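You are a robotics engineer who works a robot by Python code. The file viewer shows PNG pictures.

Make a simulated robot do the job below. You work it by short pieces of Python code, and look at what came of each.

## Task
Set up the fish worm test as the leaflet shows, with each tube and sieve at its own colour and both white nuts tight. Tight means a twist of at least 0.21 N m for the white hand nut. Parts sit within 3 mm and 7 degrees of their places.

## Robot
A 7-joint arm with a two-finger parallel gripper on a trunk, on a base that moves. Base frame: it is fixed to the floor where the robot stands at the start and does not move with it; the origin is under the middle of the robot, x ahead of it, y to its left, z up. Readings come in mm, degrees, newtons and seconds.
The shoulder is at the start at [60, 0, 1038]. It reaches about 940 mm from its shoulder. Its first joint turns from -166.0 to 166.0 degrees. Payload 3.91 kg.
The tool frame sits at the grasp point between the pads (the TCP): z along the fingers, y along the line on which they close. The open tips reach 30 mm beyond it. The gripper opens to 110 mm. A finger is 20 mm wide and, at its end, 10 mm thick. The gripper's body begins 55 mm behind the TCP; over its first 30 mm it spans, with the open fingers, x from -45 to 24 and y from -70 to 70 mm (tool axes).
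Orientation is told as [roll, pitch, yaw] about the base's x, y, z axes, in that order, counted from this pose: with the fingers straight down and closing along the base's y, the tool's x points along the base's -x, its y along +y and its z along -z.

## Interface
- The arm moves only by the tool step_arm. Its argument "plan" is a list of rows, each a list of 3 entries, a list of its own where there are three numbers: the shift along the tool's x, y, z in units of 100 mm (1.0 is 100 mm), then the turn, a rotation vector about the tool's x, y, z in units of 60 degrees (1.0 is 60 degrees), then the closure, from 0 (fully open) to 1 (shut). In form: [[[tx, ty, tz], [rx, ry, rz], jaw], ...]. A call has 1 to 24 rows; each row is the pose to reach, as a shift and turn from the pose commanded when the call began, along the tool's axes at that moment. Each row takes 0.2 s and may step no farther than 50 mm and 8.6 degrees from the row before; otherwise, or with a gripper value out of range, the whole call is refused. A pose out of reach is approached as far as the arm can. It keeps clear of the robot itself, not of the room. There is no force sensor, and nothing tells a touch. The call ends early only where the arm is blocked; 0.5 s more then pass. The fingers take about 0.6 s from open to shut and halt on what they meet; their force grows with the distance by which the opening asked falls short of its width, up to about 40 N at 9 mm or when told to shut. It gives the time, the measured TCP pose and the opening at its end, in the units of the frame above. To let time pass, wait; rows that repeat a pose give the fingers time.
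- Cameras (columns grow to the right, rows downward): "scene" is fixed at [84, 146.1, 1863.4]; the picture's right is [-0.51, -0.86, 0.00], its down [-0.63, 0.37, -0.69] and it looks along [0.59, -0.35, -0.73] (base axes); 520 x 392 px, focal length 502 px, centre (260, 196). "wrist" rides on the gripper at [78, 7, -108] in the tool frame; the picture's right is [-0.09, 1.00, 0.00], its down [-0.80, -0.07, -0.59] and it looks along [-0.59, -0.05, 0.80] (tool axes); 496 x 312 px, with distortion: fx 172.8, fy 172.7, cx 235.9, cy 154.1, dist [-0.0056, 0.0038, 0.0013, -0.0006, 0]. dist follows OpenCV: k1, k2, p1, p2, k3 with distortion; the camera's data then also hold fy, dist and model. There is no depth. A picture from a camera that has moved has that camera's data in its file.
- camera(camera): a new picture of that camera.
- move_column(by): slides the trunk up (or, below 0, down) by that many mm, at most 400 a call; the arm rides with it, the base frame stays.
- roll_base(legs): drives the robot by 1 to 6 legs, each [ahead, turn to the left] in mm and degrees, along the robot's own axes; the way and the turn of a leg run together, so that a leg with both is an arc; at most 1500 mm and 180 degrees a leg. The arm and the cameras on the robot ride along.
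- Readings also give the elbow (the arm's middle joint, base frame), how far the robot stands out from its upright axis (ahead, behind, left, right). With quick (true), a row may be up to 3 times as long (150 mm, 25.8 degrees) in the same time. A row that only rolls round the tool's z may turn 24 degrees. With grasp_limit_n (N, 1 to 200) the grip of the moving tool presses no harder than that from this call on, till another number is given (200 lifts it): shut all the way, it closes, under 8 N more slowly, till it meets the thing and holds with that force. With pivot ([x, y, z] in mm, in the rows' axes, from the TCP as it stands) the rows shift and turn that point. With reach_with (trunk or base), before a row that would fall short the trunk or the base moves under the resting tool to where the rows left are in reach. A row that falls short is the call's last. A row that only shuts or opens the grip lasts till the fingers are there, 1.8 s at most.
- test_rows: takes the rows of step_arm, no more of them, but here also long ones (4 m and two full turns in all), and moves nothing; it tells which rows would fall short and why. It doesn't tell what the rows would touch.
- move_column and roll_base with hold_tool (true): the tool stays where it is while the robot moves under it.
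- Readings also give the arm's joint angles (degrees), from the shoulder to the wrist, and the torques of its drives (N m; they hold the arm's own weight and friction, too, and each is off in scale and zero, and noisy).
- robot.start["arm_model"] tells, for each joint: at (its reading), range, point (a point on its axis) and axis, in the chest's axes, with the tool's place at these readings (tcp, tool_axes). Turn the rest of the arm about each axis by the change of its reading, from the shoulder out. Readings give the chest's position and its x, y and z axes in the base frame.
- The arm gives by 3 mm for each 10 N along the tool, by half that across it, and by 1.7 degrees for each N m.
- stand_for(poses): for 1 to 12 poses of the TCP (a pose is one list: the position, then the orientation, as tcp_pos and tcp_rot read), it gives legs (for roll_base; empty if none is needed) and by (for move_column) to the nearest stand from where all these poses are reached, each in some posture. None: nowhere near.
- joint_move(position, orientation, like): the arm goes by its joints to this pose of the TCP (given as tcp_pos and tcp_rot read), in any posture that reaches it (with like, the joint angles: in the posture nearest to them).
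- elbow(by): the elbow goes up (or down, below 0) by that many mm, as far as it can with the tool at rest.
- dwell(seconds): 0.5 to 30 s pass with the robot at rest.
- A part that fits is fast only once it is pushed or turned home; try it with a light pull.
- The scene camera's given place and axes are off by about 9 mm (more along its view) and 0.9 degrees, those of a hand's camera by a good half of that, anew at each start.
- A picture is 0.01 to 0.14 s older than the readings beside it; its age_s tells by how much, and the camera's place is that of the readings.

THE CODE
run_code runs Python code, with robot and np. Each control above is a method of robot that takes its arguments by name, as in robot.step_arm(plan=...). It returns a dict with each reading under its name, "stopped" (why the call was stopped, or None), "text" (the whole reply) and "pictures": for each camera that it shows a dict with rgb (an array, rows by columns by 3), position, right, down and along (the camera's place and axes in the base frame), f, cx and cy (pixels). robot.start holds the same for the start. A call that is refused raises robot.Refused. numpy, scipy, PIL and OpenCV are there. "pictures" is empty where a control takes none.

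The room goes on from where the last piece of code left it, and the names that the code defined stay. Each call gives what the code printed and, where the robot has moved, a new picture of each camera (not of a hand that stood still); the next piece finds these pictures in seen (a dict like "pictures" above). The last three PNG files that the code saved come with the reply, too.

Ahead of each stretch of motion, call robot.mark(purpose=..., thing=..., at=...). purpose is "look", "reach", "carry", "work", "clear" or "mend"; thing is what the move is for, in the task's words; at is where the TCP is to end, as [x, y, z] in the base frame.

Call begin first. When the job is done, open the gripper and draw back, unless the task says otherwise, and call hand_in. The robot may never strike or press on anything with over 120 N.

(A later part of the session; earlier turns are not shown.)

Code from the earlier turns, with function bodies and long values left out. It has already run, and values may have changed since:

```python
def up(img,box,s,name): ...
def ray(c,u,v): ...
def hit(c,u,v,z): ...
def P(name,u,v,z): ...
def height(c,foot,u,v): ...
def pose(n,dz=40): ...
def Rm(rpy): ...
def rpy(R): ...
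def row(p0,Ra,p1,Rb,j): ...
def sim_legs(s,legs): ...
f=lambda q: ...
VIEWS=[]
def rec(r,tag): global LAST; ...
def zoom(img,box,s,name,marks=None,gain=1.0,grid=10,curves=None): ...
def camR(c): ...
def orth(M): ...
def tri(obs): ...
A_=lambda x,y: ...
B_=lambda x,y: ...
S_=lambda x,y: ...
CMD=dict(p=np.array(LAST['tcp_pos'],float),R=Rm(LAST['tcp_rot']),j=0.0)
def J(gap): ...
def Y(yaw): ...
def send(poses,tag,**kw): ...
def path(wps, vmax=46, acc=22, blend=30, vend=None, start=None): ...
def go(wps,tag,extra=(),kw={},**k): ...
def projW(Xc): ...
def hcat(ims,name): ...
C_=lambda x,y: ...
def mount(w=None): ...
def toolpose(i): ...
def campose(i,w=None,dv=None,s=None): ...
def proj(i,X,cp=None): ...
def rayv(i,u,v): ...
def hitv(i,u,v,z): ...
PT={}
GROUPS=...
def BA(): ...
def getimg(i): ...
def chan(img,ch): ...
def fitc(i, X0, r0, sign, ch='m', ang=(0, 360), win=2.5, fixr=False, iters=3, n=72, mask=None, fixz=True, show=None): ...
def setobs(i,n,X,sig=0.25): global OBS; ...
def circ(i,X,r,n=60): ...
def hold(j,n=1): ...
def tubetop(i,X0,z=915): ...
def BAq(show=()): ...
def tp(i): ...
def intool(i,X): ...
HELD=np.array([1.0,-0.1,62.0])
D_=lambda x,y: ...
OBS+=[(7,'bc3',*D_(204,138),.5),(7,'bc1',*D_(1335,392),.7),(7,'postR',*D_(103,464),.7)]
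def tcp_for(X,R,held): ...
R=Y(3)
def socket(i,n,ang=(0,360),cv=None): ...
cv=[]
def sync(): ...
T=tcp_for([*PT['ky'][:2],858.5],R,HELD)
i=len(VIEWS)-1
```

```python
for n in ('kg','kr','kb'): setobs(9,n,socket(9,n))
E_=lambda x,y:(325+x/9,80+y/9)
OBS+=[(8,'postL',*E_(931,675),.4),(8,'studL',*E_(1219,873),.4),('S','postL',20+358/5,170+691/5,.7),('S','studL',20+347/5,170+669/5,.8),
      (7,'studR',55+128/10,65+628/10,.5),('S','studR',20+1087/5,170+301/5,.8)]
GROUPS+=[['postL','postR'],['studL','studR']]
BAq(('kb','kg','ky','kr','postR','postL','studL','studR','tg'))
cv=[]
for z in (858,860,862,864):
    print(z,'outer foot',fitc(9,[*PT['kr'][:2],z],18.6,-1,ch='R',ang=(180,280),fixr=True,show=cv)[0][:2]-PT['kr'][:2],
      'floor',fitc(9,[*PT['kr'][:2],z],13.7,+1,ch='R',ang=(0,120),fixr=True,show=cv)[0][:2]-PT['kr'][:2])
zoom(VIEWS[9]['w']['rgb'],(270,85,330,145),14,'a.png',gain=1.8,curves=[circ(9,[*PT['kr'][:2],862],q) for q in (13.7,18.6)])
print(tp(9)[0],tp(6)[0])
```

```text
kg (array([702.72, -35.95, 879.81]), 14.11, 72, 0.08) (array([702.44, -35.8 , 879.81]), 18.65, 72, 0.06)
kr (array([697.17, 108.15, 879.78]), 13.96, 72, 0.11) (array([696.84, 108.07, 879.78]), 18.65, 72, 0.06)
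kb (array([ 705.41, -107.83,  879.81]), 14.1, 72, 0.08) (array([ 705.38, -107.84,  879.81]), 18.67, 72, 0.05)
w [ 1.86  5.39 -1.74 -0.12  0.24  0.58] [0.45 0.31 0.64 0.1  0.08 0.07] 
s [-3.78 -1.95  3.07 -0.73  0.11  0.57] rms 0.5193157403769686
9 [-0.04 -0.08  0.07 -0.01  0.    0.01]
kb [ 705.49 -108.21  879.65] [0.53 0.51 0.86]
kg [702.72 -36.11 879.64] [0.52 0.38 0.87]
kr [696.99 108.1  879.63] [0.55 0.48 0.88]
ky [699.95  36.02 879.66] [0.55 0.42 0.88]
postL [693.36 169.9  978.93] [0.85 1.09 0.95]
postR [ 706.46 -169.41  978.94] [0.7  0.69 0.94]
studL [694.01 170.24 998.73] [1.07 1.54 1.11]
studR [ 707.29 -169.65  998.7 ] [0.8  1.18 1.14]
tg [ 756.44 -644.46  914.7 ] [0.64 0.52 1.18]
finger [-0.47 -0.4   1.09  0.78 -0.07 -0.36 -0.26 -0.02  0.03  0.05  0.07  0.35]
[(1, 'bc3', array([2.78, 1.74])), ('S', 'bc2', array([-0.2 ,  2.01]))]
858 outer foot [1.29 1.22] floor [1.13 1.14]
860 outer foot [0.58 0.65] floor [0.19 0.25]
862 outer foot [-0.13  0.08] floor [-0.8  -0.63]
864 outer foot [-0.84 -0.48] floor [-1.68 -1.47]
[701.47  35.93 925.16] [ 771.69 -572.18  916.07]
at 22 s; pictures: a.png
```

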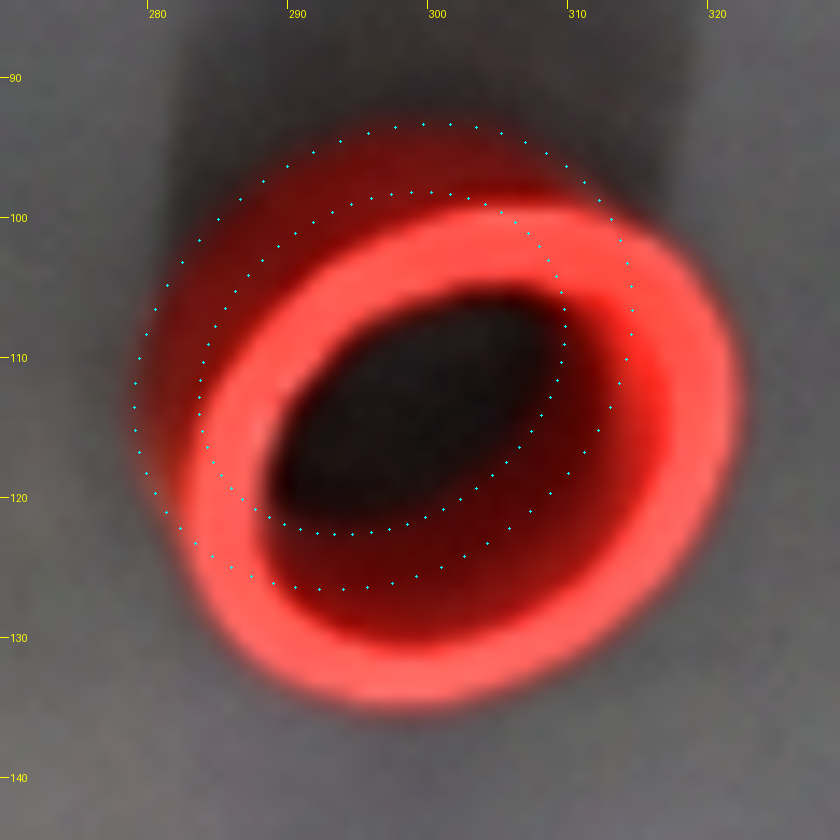

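```python
def release(z_relief,gap):
    p_=CMD['p'].copy();p_[2]=z_relief
    return [(p_,CMD['R'],CMD['j']),(p_,CMD['R'],J(gap))]
def rel_go(z_relief,gap,wps,tag,**k):
    rl=release(z_relief,gap)
    ps=rl+path(wps,start=rl[-1],**k)
    while len(ps)>24:
        send(ps[:24],tag+'_part');ps=ps[24:]
    return send(ps,tag)
robot.mark(purpose='clear',thing='yellow tube',at=[702,36,975])
r=rel_go(924,46,[([701,36,975],),([745,-50,1010],)],'off ty',blend=25,vend=40)
i=len(VIEWS)-1
print(tubetop(i,PT['ky'],924))
zoom(VIEWS[i]['w']['rgb'],(160,10,400,140),6,'a.png',gain=1.3,curves=[circ(i,[*PT['ky'][:2],924],12.5)])
```

```text
10 off ty t 23.9 [745.3, -51.4, 1008.6] [-0.1, 0.0, 2.8] gap 46.0 stop None
   err [ 0.3 -1.4 -1.4] rot [-0.1  -0.01 -0.2 ] tq [-0.71, -16.37, -1.11, -5.0, -0.14, 0.02, 0.02] q [-46.0, 14.3, -30.4, 137.6, 14.0, 30.7, 5.2] trunk [-582.0, 28.0]
(array([700.12,  36.05, 924.  ]), 9.13, 72, 0.05) (array([700.26,  36.08, 924.  ]), 12.61, 72, 0.06)
[700.19  36.07 924.  ]
at 24 s; pictures: scene, wrist, a.png
```

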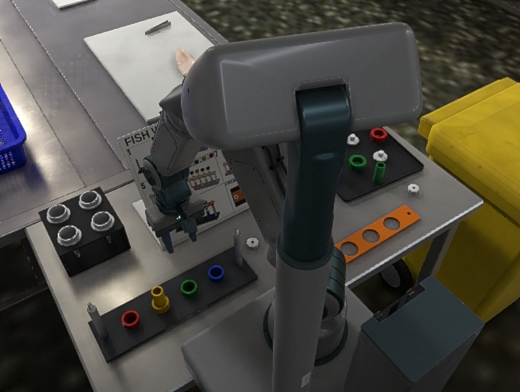

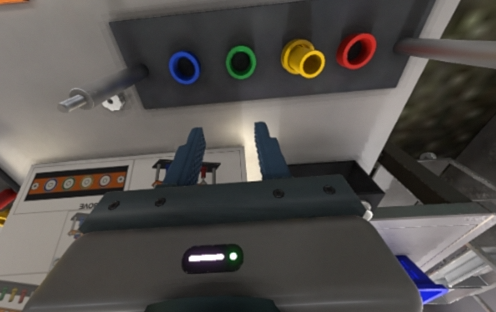

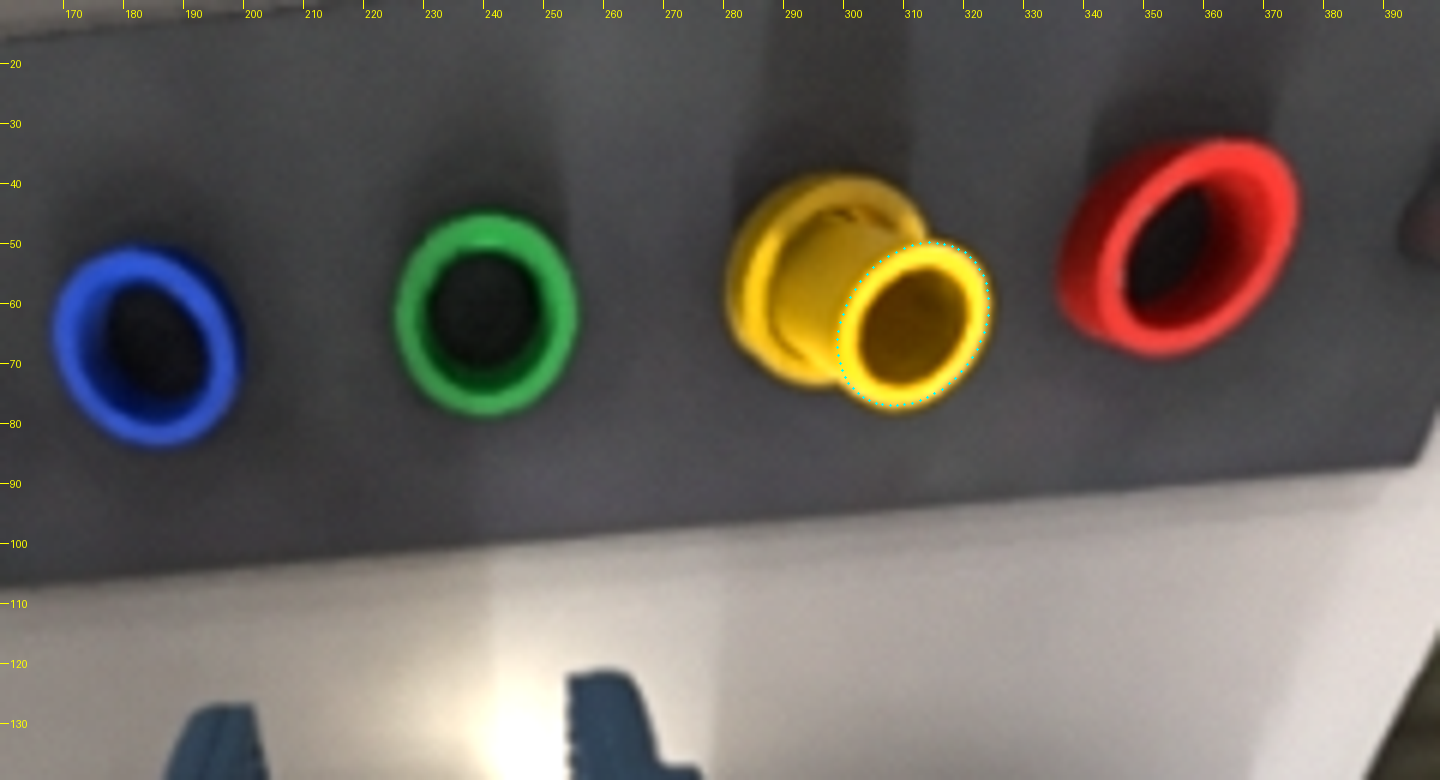

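```python
for n in ('kg','kr','kb'): setobs(10,n,socket(10,n))
sync()
robot.mark(purpose='reach',thing='green tube',at=[756,-644,917])
r=go([([770,-170,1015],),([791,-560,1000],Y(0)),([791,-642,968],Y(0))],'hover tg',blend=50)
r=robot.roll_base(legs=[[-35,0]]);rec(r,'rolled');print(r['text'])
i=len(VIEWS)-1
X=tubetop(i,PT['tg'],914.7);print(PT['tg'])
X2=tubetop(i,PT['tb'],914.7);print(PT['tb'])
zoom(VIEWS[i]['w']['rgb'],(130,60,330,190),7,'a.png',gain=1.3,curves=[circ(i,X,12.5)])
```

```text
kg (array([703.26, -35.43, 879.64]), 13.61, 72, 0.13) (array([702.47, -35.29, 879.64]), 18.6, 72, 0.08)
kr (array([697.05, 108.06, 879.63]), 13.74, 72, 0.1) (array([696.84, 107.9 , 879.63]), 18.67, 72, 0.08)
kb (array([ 705.78, -107.32,  879.65]), 13.74, 72, 0.07) (array([ 705.41, -107.03,  879.65]), 18.66, 72, 0.07)
11 hover tg t 27.3 [786.9, -643.8, 969.4] [0.3, 0.0, -0.1] gap 46.0 stop None
   err [-4.1 -1.8  1.4] rot [ 0.3 -0.  -0.1] tq [-1.02, -33.58, -3.27, -6.07, -0.06, -0.05, 0.03] q [38.0, 49.3, -30.6, 86.1, 29.2, 53.0, -73.9] trunk [-582.0, 28.0]
12 rolled t 28.4 [751.6, -645.8, 969.1] [0.2, 0.0, -0.1] gap 46.0 stop None
clock: 28.4
tcp_pos: [751.6, -645.8, 969.1]
tcp_rot: [0.2, 0.0, -0.1]
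finger_gap: 46.0
joint angles: [37.9, 49.3, -30.7, 86.2, 29.2, 52.9, -73.9]
joint torques: [-0.75, -33.24, -3.06, -6.18, -0.05, -0.01, -0.03]
elbow: [651.4, -366.4, 1362.5]
trunk travel left (down, up): [-582.0, 28.0]
robot x, y, heading: [349.0, -176.8, 3.5]
stands out: [419.0, 250.0, 258.0, 550.0]
chest position: [346.5, -179.2, 1137.4]
chest axes: [[0.9979, 0.0652, 0.0005], [-0.0652, 0.9979, 0.0001], [-0.0005, -0.0001, 1.0]]
(array([ 756.17, -645.61,  914.7 ]), 9.0, 72, 0.07) (array([ 756.26, -645.65,  914.7 ]), 12.61, 72, 0.07)
[ 756.44 -644.46  914.7 ]
(array([ 828.12, -558.68,  914.7 ]), 8.68, 72, 0.07) (array([ 828.02, -558.65,  914.7 ]), 12.76, 51, 0.08)
[ 828.97 -557.1   914.72]
at 28 s; pictures: scene, wrist, a.png
```

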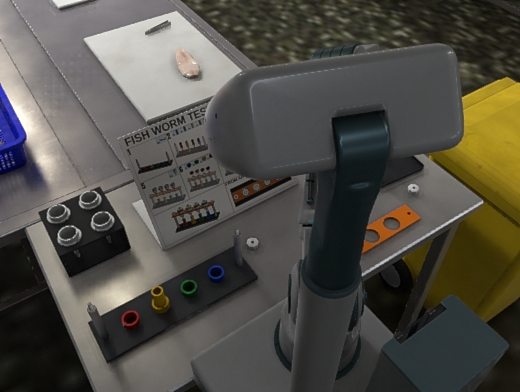

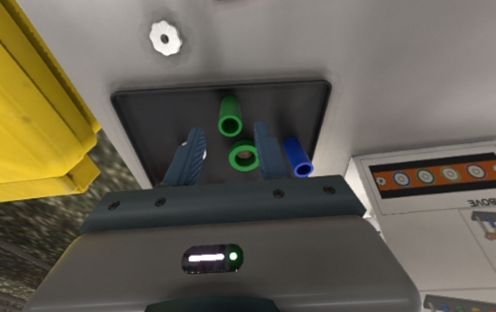

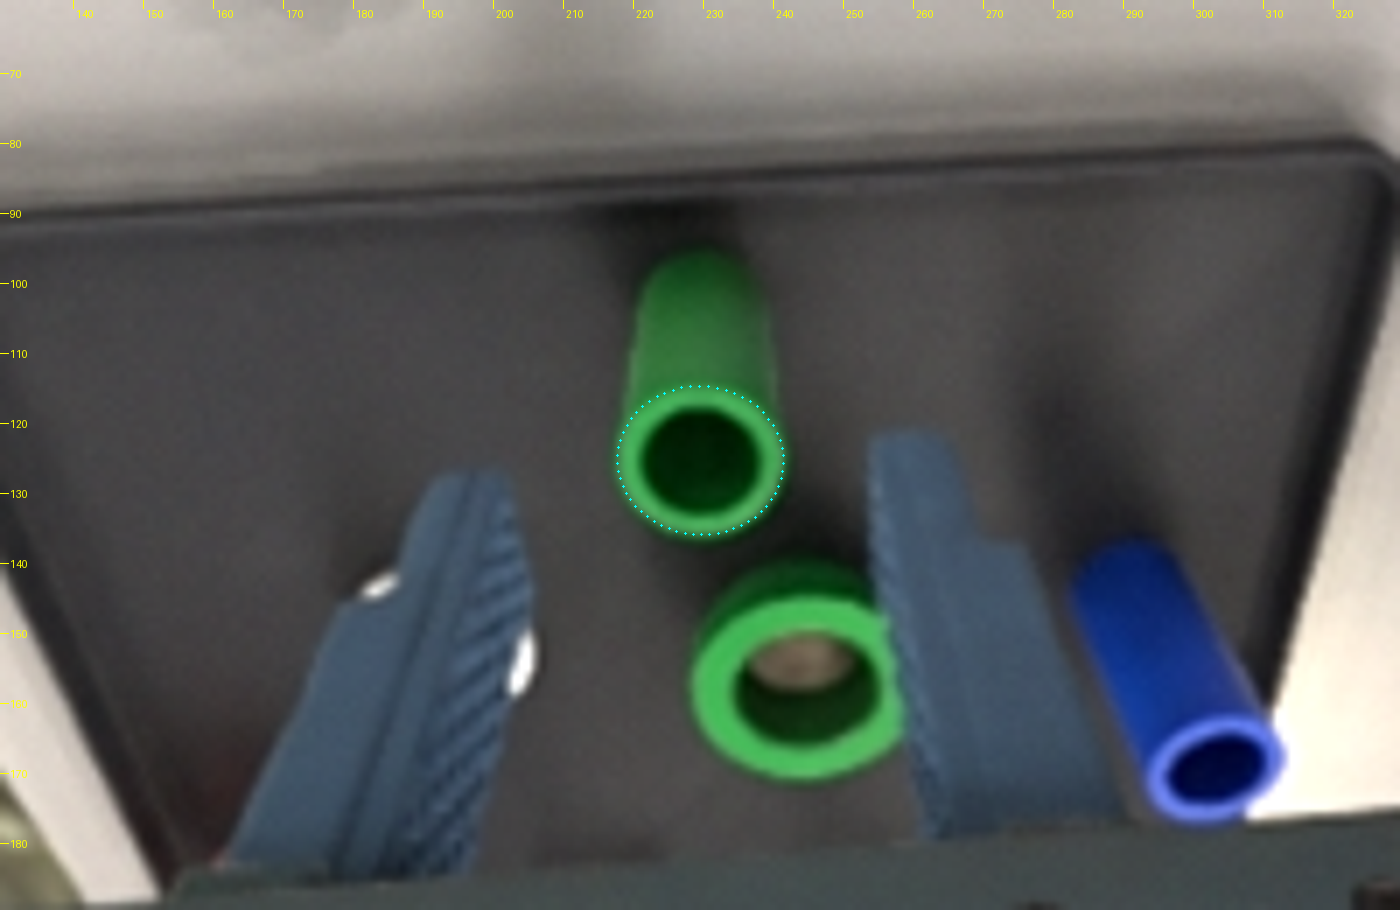

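```python
def grab(T,R,gap,tag,force=30,up=32,vmax=25):
    sync();T=np.array(T,float)
    wps=[(T+[0,0,up],R,J(gap)),(T,R,J(gap))] if CMD['p'][2]>T[2]+up+2 else [(T,R,J(gap))]
    return go(wps,tag,extra=[(T,R,J(gap))]*2+[(T,R,1.0)],kw=dict(grasp_limit_n=force),vmax=vmax,blend=8)
def held_tube(i,X):
    top=tubetop(i,X,914.7);bot=fitc(i,[top[0],top[1],853],12.5,-1,ang=(120,250),fixr=True)
    a,b=intool(i,top),intool(i,bot[0]);print('top',a,'bot',b)
    return np.array([a[0],0,a[2]+62])
r=grab([X[0],X[1],917],Y(0),46,'grasp tg')
i=len(VIEWS)-1
HELD=held_tube(i,X);print(HELD)
```

```text
13 grasp tg t 30.7 [756.5, -646.9, 916.5] [0.2, 0.0, -0.1] gap 24.1 stop None
   err [ 0.28 -1.27 -0.5 ] rot [ 0.2 -0.  -0.1] tq [-0.69, -33.35, -3.1, -6.18, -0.13, 0.02, 0.06] q [39.3, 54.3, -28.0, 85.4, 30.9, 48.3, -74.5] trunk [-582.0, 28.0]
(array([ 756.24, -646.76,  914.7 ]), 9.1, 72, 0.05) (array([ 756.27, -646.79,  914.7 ]), 12.5, 65, 0.06)
top [ 1.02 -0.17  2.44] bot [ 0.24 -0.73 64.14]
[ 1.02  0.   64.44]
at 31 s; pictures: scene, wrist
```

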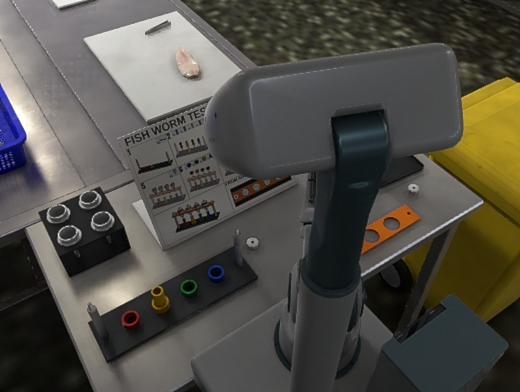

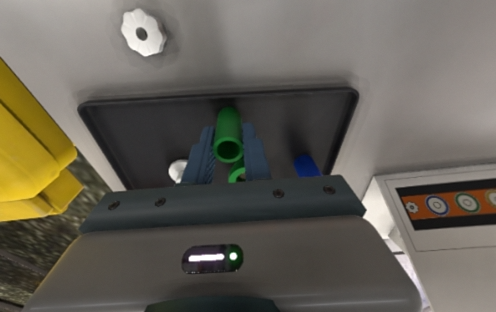

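```python
HELD=np.array([0.7,-0.2,63.8])
def carry_tube(n,R,via):
    sync();p_=CMD['p'].copy()
    T=tcp_for(PT[n]+[0,0,16],R,HELD)
    robot.mark(purpose='carry',thing={'kg':'green','kb':'blue','kr':'red'}[n]+' tube',at=(T-[0,0,34]).tolist())
    r=go([(p_+[0,0,45],)]+via+[(T,R)],'hover '+n,blend=35)
    return len(VIEWS)-1
R=Y(3)
i=carry_tube('kg',R,[([765,-470,1005],Y(1)),([768,-170,1010],R),([712,-42,990],R)])
def base_shift(i,names):
    d=[socket(i,n)-PT[n] for n in names];print('shift',d);return np.mean(d,0)
d=base_shift(i,['kb','kr'])
zoom(VIEWS[i]['w']['rgb'],(130,60,330,190),7,'a.png',gain=1.3,curves=[circ(i,PT[n]+d,q) for n in('kg','kb') for q in(13.9,18.7)])
print(socket(i,'kg',ang=(90,280))-PT['kg'])
```

```text
14 hover kg t 34.8 [700.6, -35.7, 956.7] [-0.3, -0.1, 3.1] gap 24.1 stop None
   err [-2.81  0.17 -2.74] rot [-0.29 -0.12  0.1 ] tq [-0.33, -19.31, -1.13, -3.71, -0.07, 0.05, -0.02] q [-44.2, 22.8, -24.8, 139.2, 25.3, 21.8, -1.9] trunk [-582.0, 28.0]
kb (array([ 706.23, -108.26,  879.65]), 13.9, 72, 0.1) (array([ 705.95, -108.22,  879.65]), 18.76, 72, 0.08)
kr (array([697.26, 108.05, 879.63]), 14.0, 72, 0.1) (array([697.04, 108.06, 879.63]), 18.71, 72, 0.07)
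shift [array([ 0.6 , -0.03,  0.  ]), array([ 0.15, -0.04,  0.  ])]
kg (array([704.24, -36.23, 879.64]), 14.63, 38, 0.12) (array([702.92, -36.05, 879.64]), 18.69, 38, 0.07)
[ 0.86 -0.03  0.  ]
at 35 s; pictures: scene, wrist, a.png
```

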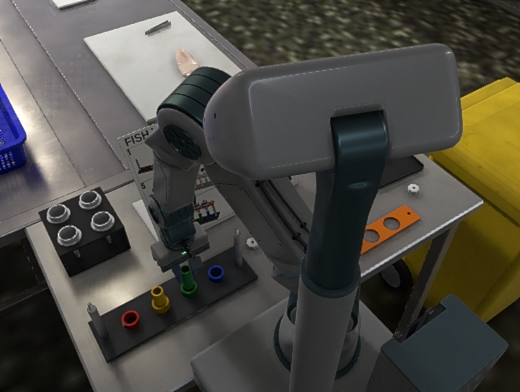

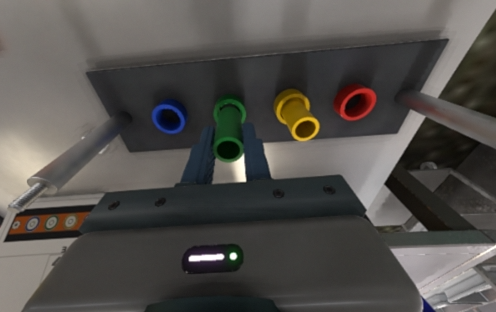

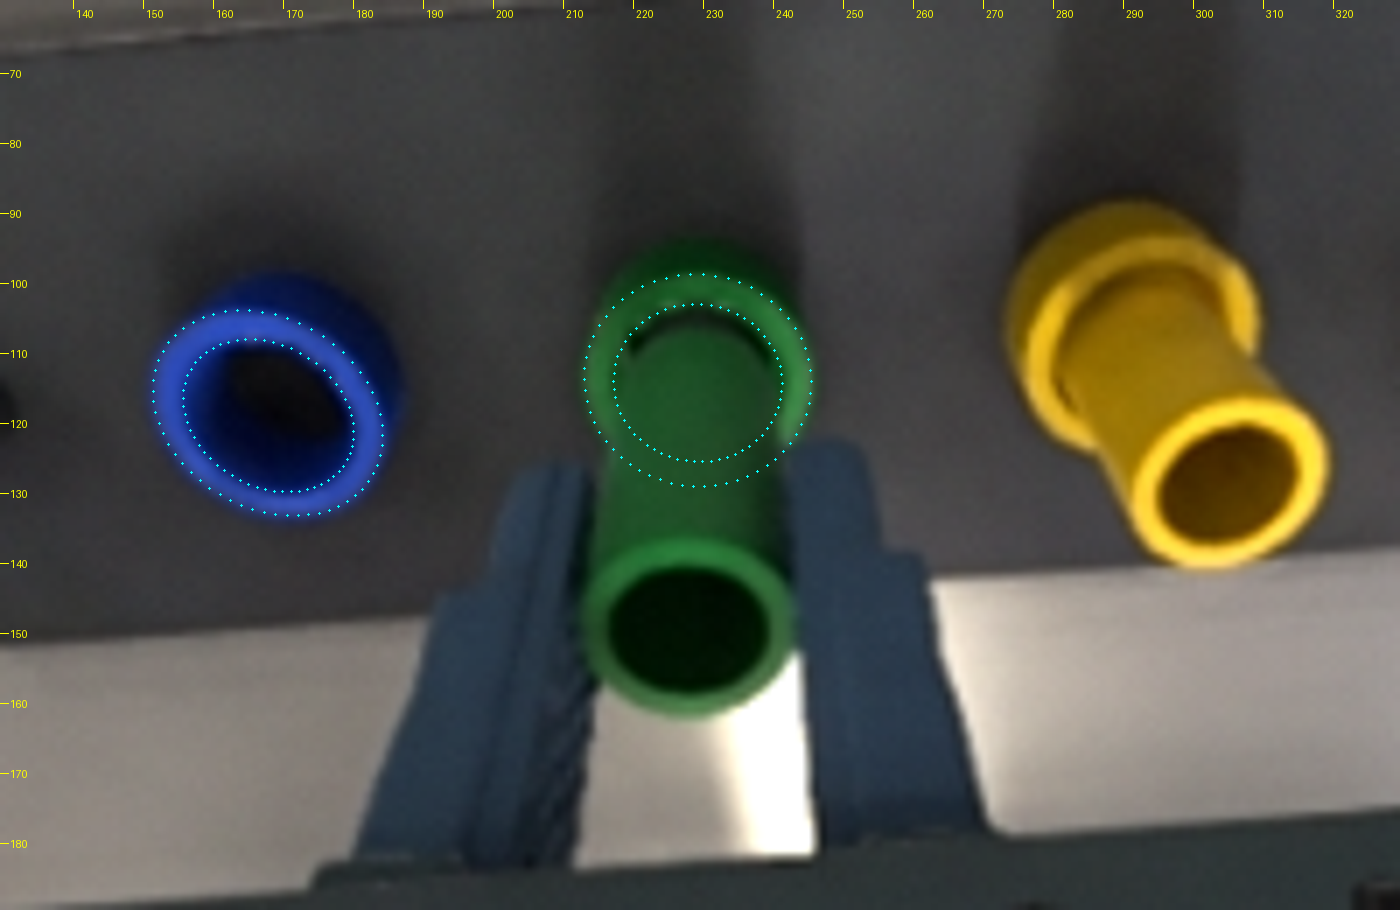

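```python
def insert_tube(n,R,d):
    sync();T=tcp_for([*(PT[n]+d)[:2],860],R,HELD);print(T,CMD['p'])
    r=go([(T+[0,0,27],R),(T,R)],'insert '+n,vmax=9,acc=5,blend=3)
    i=len(VIEWS)-1;print('foot z',tp(i)[0][2]-HELD[2]);return i
i=insert_tube('kg',R,d)
```

```text
[703.79 -35.91 923.8 ] [700.96 -35.01 956.67]
15 insert kg t 36.3 [702.7, -36.4, 926.4] [0.2, -0.1, 3.1] gap 24.1 stop None
   err [-1.09 -0.49  2.6 ] rot [ 0.21 -0.09  0.1 ] tq [-0.22, -16.99, -1.35, -3.25, -0.12, -0.33, -0.01] q [-37.2, 27.5, -17.8, 139.0, 30.5, 16.6, -7.5] trunk [-582.0, 28.0]
foot z 862.8459129036603
at 36 s; pictures: scene, wrist
```

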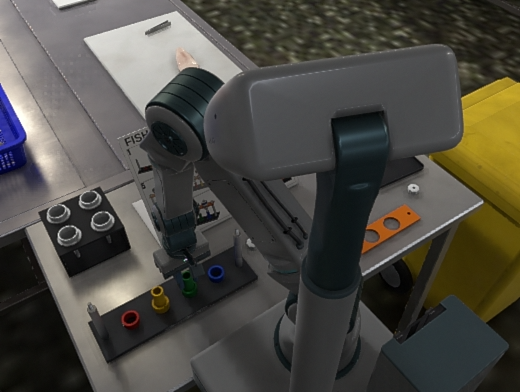

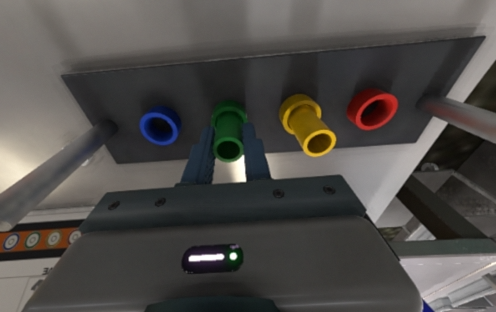

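```python
robot.mark(purpose='clear',thing='green tube',at=[703,-36,975])
zr=CMD['p'][2]+2.0
rl=release(zr,46)
ps=rl+path([([703,-36,980],),([772,-130,1015],),([790,-330,1010],Y(10)),([829,-545,985],Y(20)),([829,-557,965],Y(20))],start=rl[-1],blend=35)
print(len(ps))
def chain(ps,k,tag1,tag2,mark2):
    send(ps[:k],tag1)
    robot.mark(**mark2)
    return send(ps[k:],tag2)
robot.mark(purpose='reach',thing='blue tube',at=[829,-557,917])
r=send(ps,'hover tb')
i=len(VIEWS)-1
X=tubetop(i,PT['tb'],914.7);print(PT['tb'])
```

```text
18
16 hover tb t 40.4 [829.7, -558.7, 963.9] [0.1, 0.2, 19.9] gap 46.0 stop None
   err [ 0.7 -1.7 -1.1] rot [ 0.03  0.22 -0.1 ] tq [-0.32, -33.41, -2.66, -6.01, -0.03, -0.03, -0.03] q [28.5, 47.0, -25.9, 89.5, 24.7, 49.5, -79.8] trunk [-582.0, 28.0]
(array([ 828.48, -558.61,  914.7 ]), 9.01, 72, 0.07) (array([ 828.45, -558.57,  914.7 ]), 12.62, 72, 0.06)
[ 828.97 -557.1   914.72]
at 40 s; pictures: scene, wrist
```

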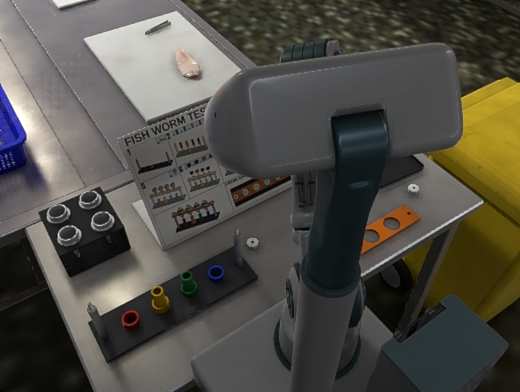

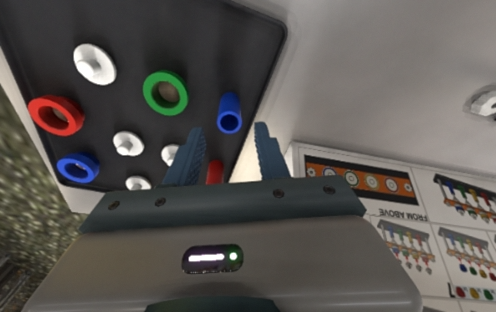

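```python
r=grab([X[0],X[1],917],Y(20),46,'grasp tb')
i=len(VIEWS)-1
H_=held_tube(i,X);print(H_)
```

```text
17 grasp tb t 42.5 [827.8, -556.5, 918.4] [0.2, -0.3, 19.9] gap 23.8 stop None
   err [-0.67  2.09  1.4 ] rot [ 0.29 -0.21 -0.1 ] tq [-0.77, -32.5, -2.53, -6.11, -0.09, -0.01, 0.07] q [30.4, 50.9, -23.3, 90.3, 26.5, 44.6, -81.4] trunk [-582.0, 28.0]
(array([ 828.7 , -556.14,  914.7 ]), 9.11, 72, 0.06) (array([ 828.75, -556.18,  914.7 ]), 12.52, 72, 0.06)
top [-0.56 -0.14  3.87] bot [-0.69 -0.69 65.57]
[-0.56  0.   65.87]
at 43 s; pictures: scene, wrist
```

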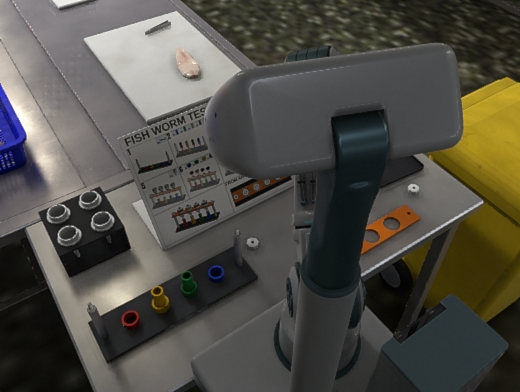

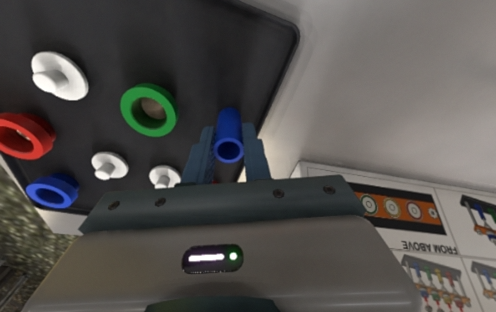

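```python
for k in (12,16,17):
    a=fitc(k,PT['sg'],15.4,+1,win=3);print(k,a,PT['sg'],VIEWS[k]['p']-tp(k)[0])
HELD=np.array([-0.6,-0.2,65.6])
R=Y(50)
i=carry_tube('kb',R,[([800,-440,1015],Y(30)),([782,-140,1022],Y(48)),([716,-104,1000],R)])
d=base_shift(i,['kr'])
Xk=socket(i,'kb',ang=(135,325));print(Xk-PT['kb'])
print(tubetop(i,PT['kg'],924)-PT['kg'],tubetop(i,PT['ky'],924)-PT['ky'])
zoom(VIEWS[i]['w']['rgb'],(130,60,330,190),7,'a.png',gain=1.3,curves=[circ(i,PT[n],q) for n in('kg','kb') for q in(13.9,18.7)])
```

```text
12 (array([ 829.88, -632.19,  878.91]), 15.44, 72, 0.16) [ 830.63 -630.6   878.91] [-0.12 -0.28 -0.07]
16 (array([ 830.46, -631.92,  878.91]), 15.44, 72, 0.16) [ 830.63 -630.6   878.91] [-0.84 -0.99 -0.02]
17 (array([ 831.01, -630.84,  878.91]), 15.56, 72, 0.14) [ 830.63 -630.6   878.91] [-0.35 -0.26 -0.17]
18 hover kb t 46.0 [703.0, -111.9, 958.8] [-0.1, -0.2, 50.2] gap 23.8 stop None
   err [-1.95 -3.36 -2.45] rot [ 0.09 -0.21  0.2 ] tq [-0.66, -18.15, -0.53, -3.94, -0.11, 0.06, -0.01] q [-22.5, 19.2, -15.5, 143.1, 15.8, 18.8, -53.6] trunk [-582.0, 28.0]
fit failed
kr (array([696.57, 103.19, 879.63]), 15.19, 15, 0.11) (array([696.57, 103.19, 879.63]), 18.7, 0, 9)
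shift [array([-0.42, -4.91,  0.  ])]
kb (array([ 705.58, -106.91,  879.65]), 14.15, 37, 0.05) (array([ 705.07, -106.63,  879.65]), 18.6, 38, 0.09)
[-0.16  1.44  0.  ]
(array([702.7 , -34.59, 924.  ]), 8.9, 72, 0.08) (array([702.54, -34.62, 924.  ]), 12.35, 56, 0.16)
fit failed
fit failed
(array([699.95,  36.02, 924.  ]), 9.2, 0, 9) (array([699.95,  36.02, 924.  ]), 12.7, 0, 9)
[-0.1   1.51 44.36] [ 0.    0.   44.34]
at 46 s; pictures: scene, wrist, a.png
```

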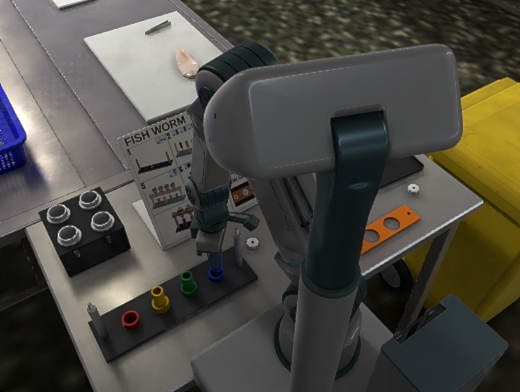

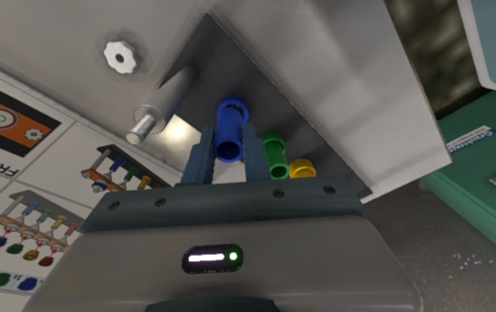

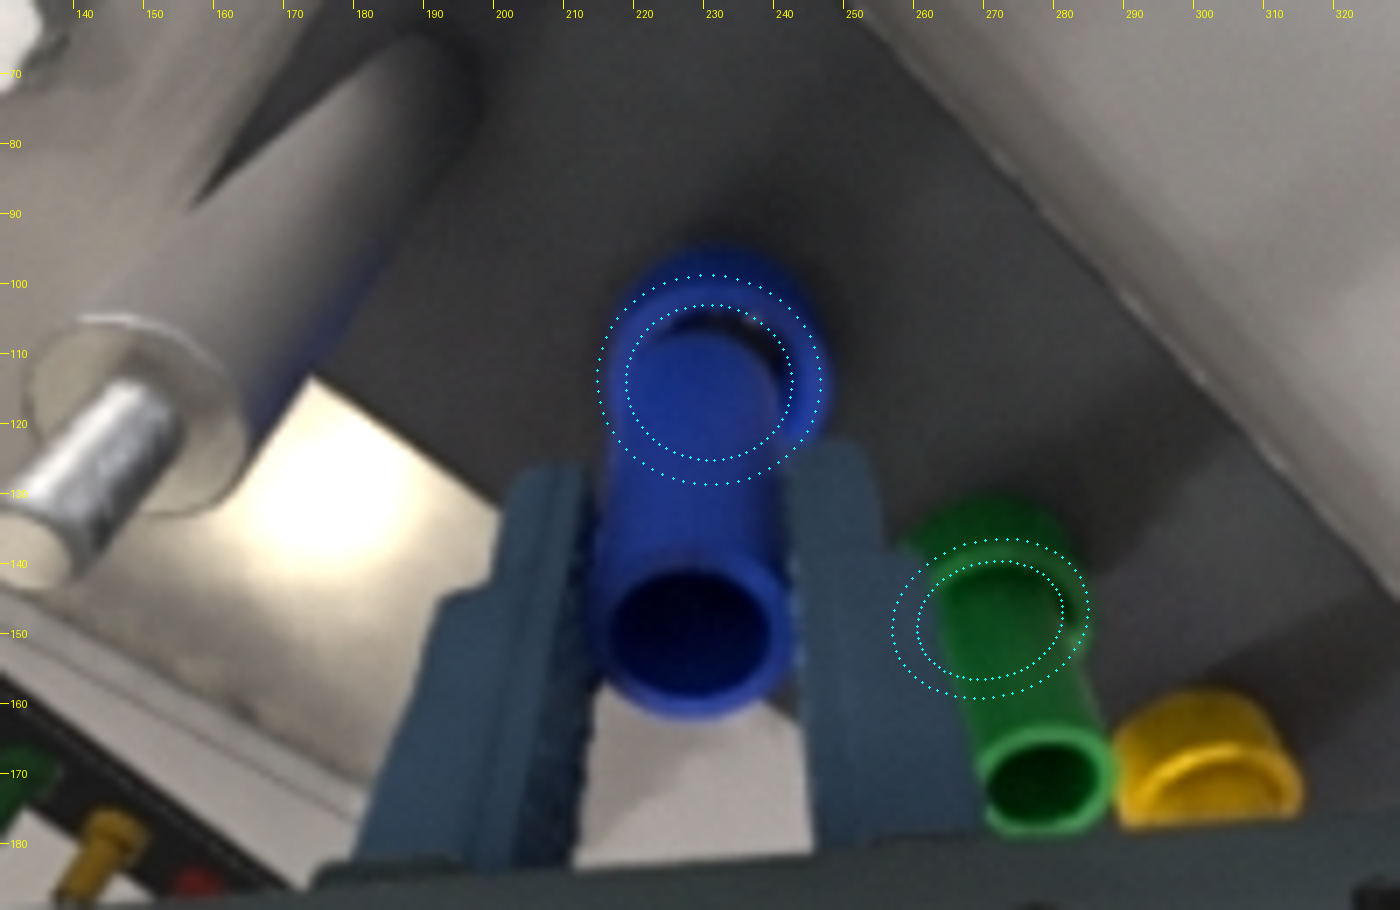

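```python
print(intool(18,PT['studR']))
i=insert_tube('kb',R,np.array([-0.35,1.55,0]))
```

```text
[ 42.34 -40.27 -39.09]
[ 704.6  -106.99  925.6 ] [ 703.67 -111.33  959.61]
19 insert kb t 47.5 [704.3, -106.2, 927.5] [-0.4, -0.1, 49.8] gap 23.8 stop None
   err [-0.3   0.79  1.9 ] rot [-0.18 -0.37 -0.2 ] tq [-1.09, -14.25, 0.51, -0.93, 0.05, 0.22, -0.04] q [-19.1, 25.0, -10.6, 143.0, 19.2, 12.8, -55.3] trunk [-582.0, 28.0]
foot z 862.7515139885326
at 47 s; pictures: scene, wrist
```

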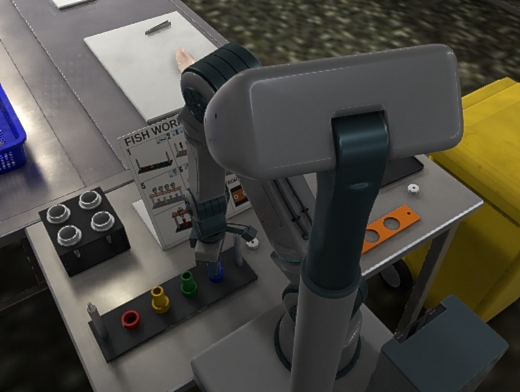

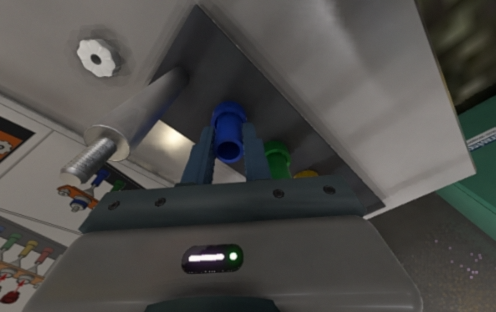

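```python
Xr=tri([rayv('S',943/3,414/3)]+[rayv('S',943/3,414/3)]) if False else hitv('S',270+221/5,90+243/5,914.7)
print(Xr,hitv('S',893/3,552/3,851))
cv=[]
a=fitc(16,[Xr[0],Xr[1],853],12.5,-1,ch='R',ang=(130,240),fixr=True,win=5);print(a)
robot.mark(purpose='clear',thing='blue tube',at=[705,-107,1010])
rl=release(CMD['p'][2]+1.8,46)
T=np.array([Xr[0],Xr[1],967])
ps=rl+path([([705,-107,1012],),([785,-135,1025],Y(48)),([805,-400,1015],Y(20)),([T[0]-40,T[1],1000],Y(10)),(T,Y(10))],start=rl[-1],blend=30)
print(len(ps))
robot.mark(purpose='reach',thing='red tube',at=[float(T[0]),float(T[1]),917])
r=send(ps,'hover tr')
i=len(VIEWS)-1
zoom(VIEWS[i]['w']['rgb'],(130,60,330,190),7,'a.png',gain=1.3,curves=[circ(i,Xr,12.5)])
```

```text
[ 941.54 -554.37  914.7 ] [ 865.27 -449.12  851.  ]
(array([ 940.46, -556.08,  853.  ]), 12.5, 22, 0.21)
19
20 hover tr t 51.9 [943.2, -552.9, 967.9] [-0.1, 0.3, 9.9] gap 45.9 stop None
   err [1.66 1.47 0.9 ] rot [-0.15  0.28 -0.1 ] tq [-0.42, -36.79, -3.17, -7.07, -0.18, 0.02, 0.08] q [24.6, 58.9, -28.4, 65.0, 27.1, 62.4, -59.7] trunk [-582.0, 28.0]
at 52 s; pictures: scene, wrist, a.png
```

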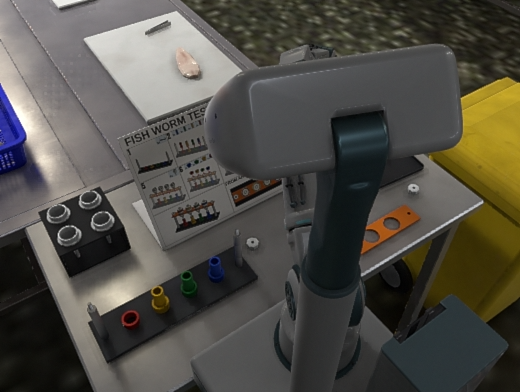

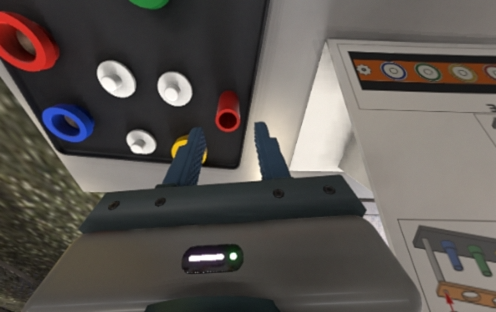

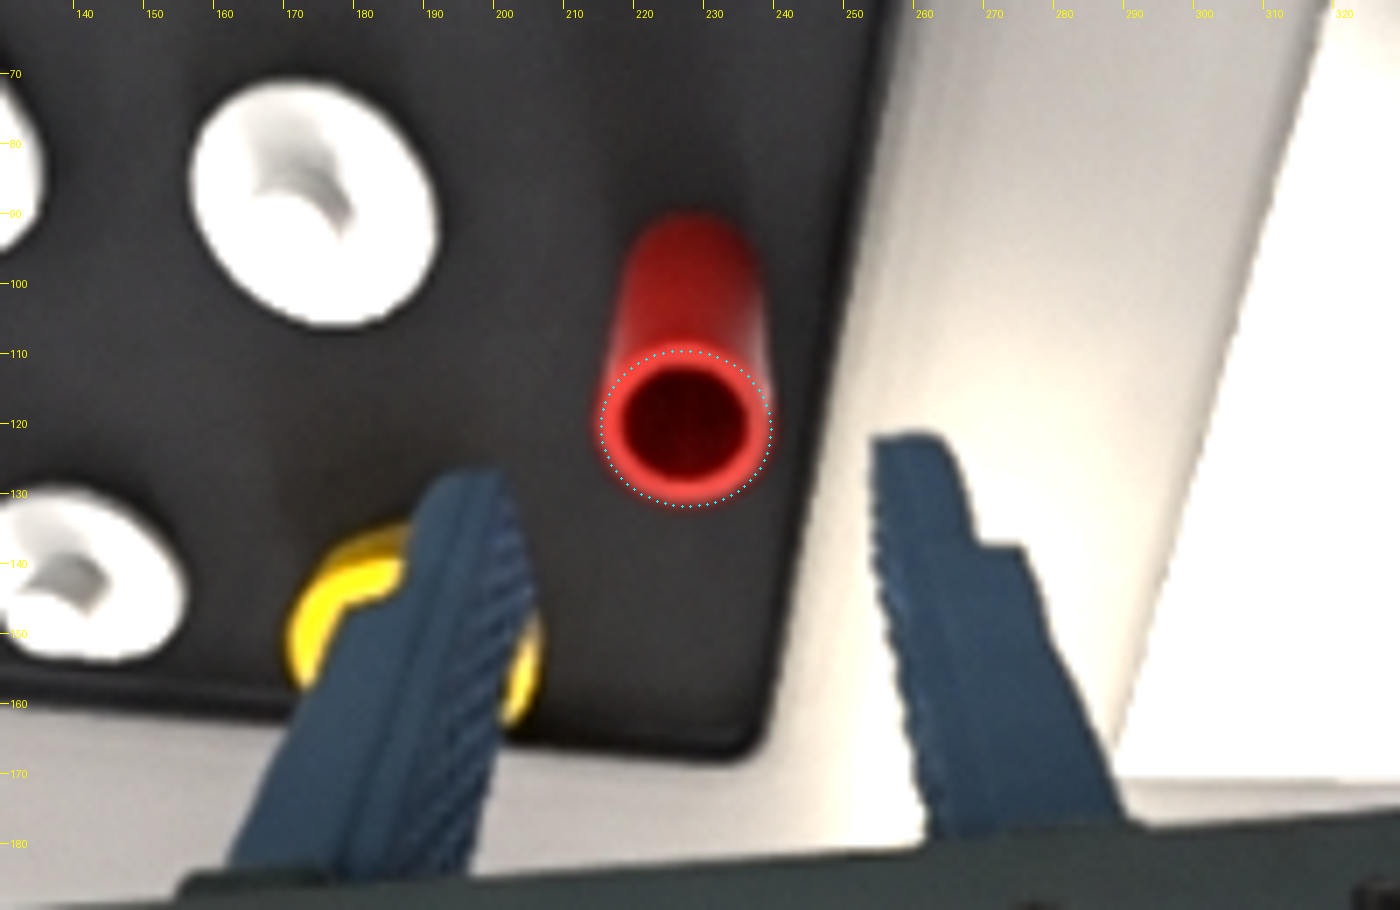

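```python
X=tubetop(20,Xr,914.7)
r=grab([X[0],X[1],917],Y(10),46,'grasp tr')
i=len(VIEWS)-1
H_=held_tube(i,X);print(H_)
```

```text
(array([ 940.49, -554.65,  914.7 ]), 9.11, 72, 0.08) (array([ 940.64, -554.64,  914.7 ]), 12.74, 72, 0.09)
21 grasp tr t 54.2 [938.8, -556.8, 915.9] [-0.5, -0.1, 9.8] gap 23.4 stop None
   err [-1.76 -2.16 -1.1 ] rot [-0.48 -0.18 -0.2 ] tq [-0.64, -37.3, -2.85, -6.87, -0.12, 0.01, 0.05] q [25.8, 62.6, -26.6, 65.9, 28.0, 57.1, -60.8] trunk [-582.0, 28.0]
(array([ 939.94, -556.46,  914.7 ]), 9.14, 72, 0.07) (array([ 940.  , -556.53,  914.7 ]), 12.48, 72, 0.08)
top [-0.78 -0.18  1.27] bot [-1.21 -0.53 62.97]
[-0.78  0.   63.27]
at 54 s; pictures: scene, wrist
```

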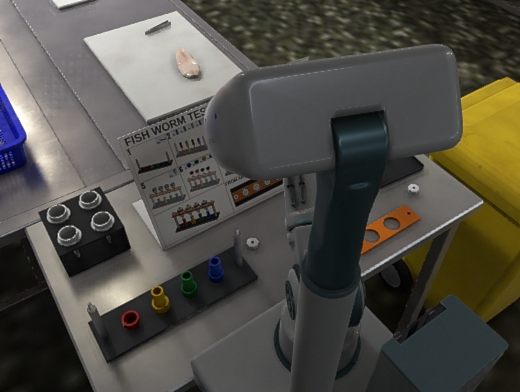

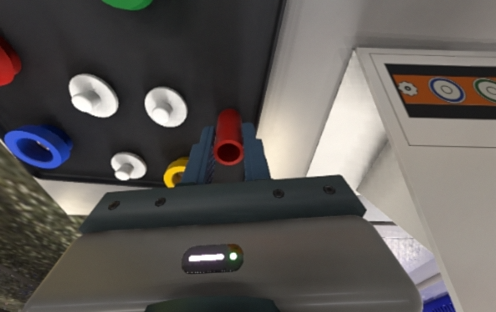

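```python
HELD=np.array([-0.9,-0.2,63.2])
R=Y(-45)
i=carry_tube('kr',R,[([860,-535,1010],Y(8)),([790,-380,1020],Y(-5)),([778,-90,1020],Y(-25)),([708,100,995],R)])
Xk=socket(i,'kr',ang=(40,230));print(Xk-PT['kr'])
print(tubetop(i,PT['ky'],924)-PT['ky'],intool(i,PT['studL']))
zoom(VIEWS[i]['w']['rgb'],(150,60,350,190),7,'a.png',gain=1.3,curves=[circ(i,PT[n],q) for n in('kr',) for q in(13.9,18.7)])
```

```text
22 hover kr t 58.9 [695.0, 105.8, 963.0] [0.1, 0.1, -44.7] gap 23.4 stop None
   err [-1.5  -3.08  4.17] rot [0.14 0.   0.3 ] tq [-0.6, -22.83, -2.32, -4.47, -0.09, 0.03, -0.01] q [-70.8, 31.8, -35.9, 125.2, 34.8, 32.9, 57.4] trunk [-582.0, 28.0]
kr (array([697.03, 106.87, 879.63]), 13.32, 38, 0.07) (array([696.89, 106.03, 879.63]), 18.95, 38, 0.09)
[-0.03 -1.65  0.  ]
(array([700.48,  35.6 , 924.  ]), 11.53, 26, 0.17) (array([703.31,  37.68, 924.  ]), 17.34, 29, 0.2)
[ 1.95  0.62 44.34] [ 45.92  44.63 -35.33]
at 59 s; pictures: scene, wrist, a.png
```

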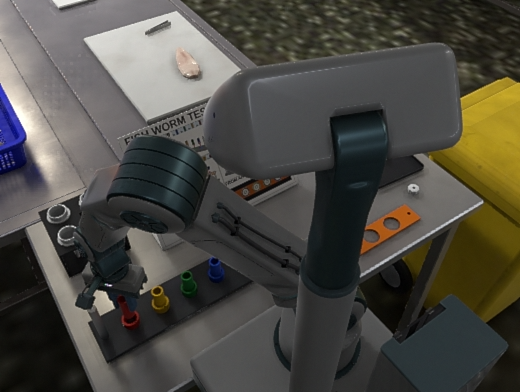

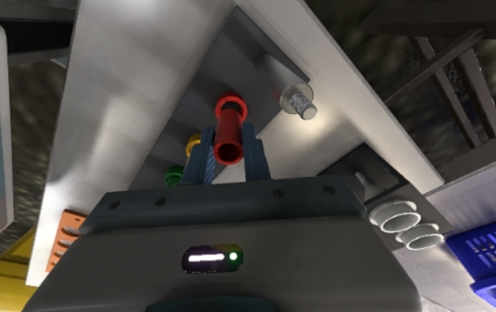

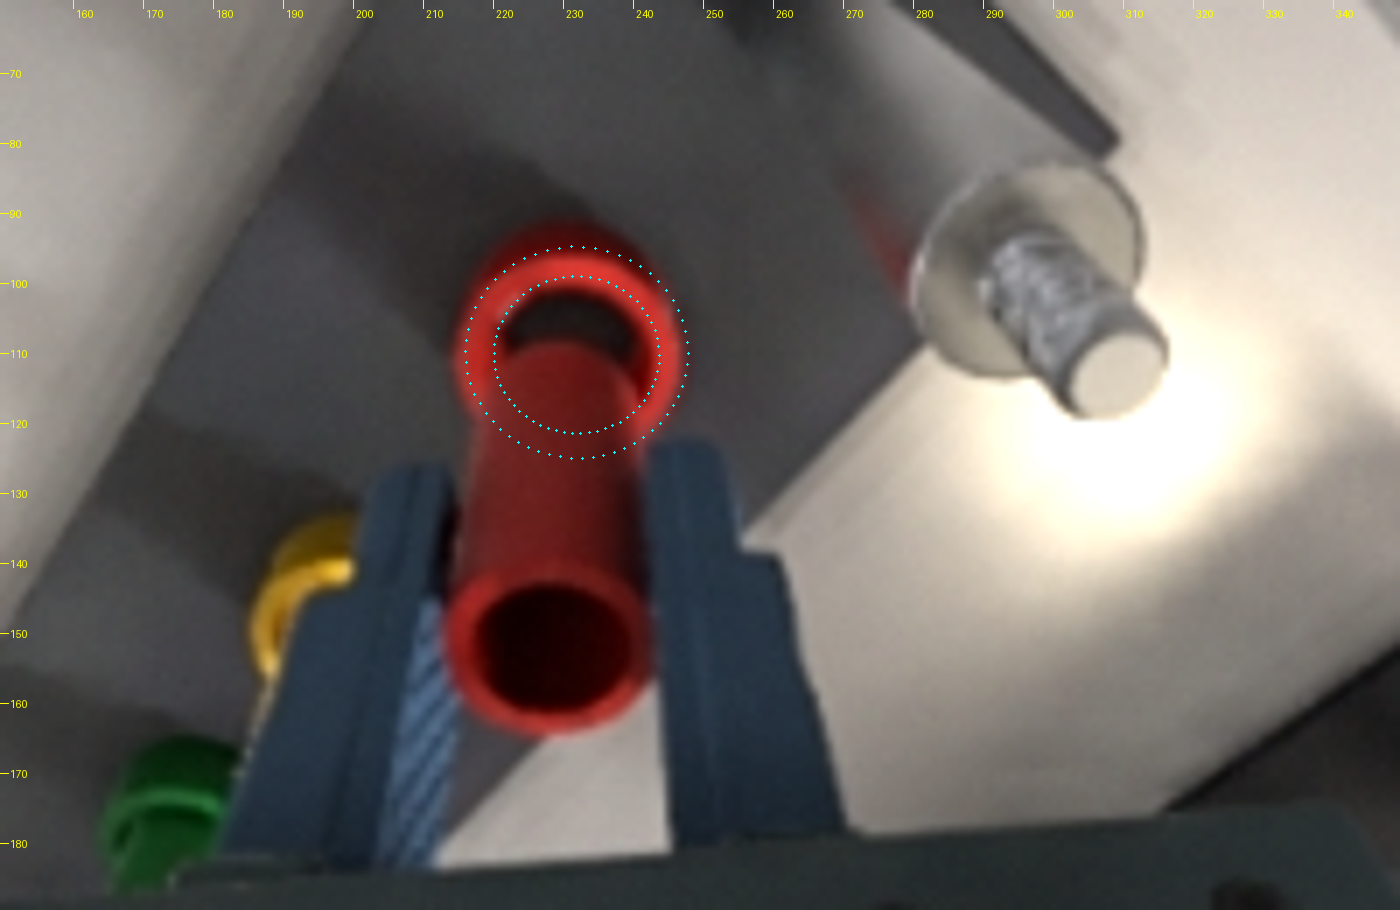

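```python
i=insert_tube('kr',R,np.array([-0.2,-1.8,0]))
a=zoom(VIEWS[18]['w']['rgb'],(115,95,175,155),11,None,gain=1.2,grid=5);b=zoom(VIEWS[19]['w']['rgb'],(50,115,135,190),8,None,gain=1.2,grid=5)
hcat([a,b],'a.png')
a=zoom(VIEWS[22]['w']['rgb'],(270,75,325,130),11,None,gain=1.0,grid=5);b=zoom(VIEWS[23]['w']['rgb'],(290,95,380,185),8,None,gain=1.0,grid=5)
hcat([a,b],'b.png')
```

```text
[696.3  107.08 923.2 ] [695.22 106.29 963.27]
23 insert kr t 60.5 [694.3, 108.1, 926.4] [0.2, -0.3, -45.1] gap 23.4 stop None
   err [-2.    1.02  3.2 ] rot [-0.07 -0.35 -0.1 ] tq [-1.61, -20.18, -1.07, -3.6, 0.11, 0.2, 0.08] q [-67.7, 36.5, -31.7, 125.1, 40.5, 28.5, 53.4] trunk [-582.0, 28.0]
foot z 863.3402081724922
at 61 s; pictures: scene, wrist, a.png, b.png
```

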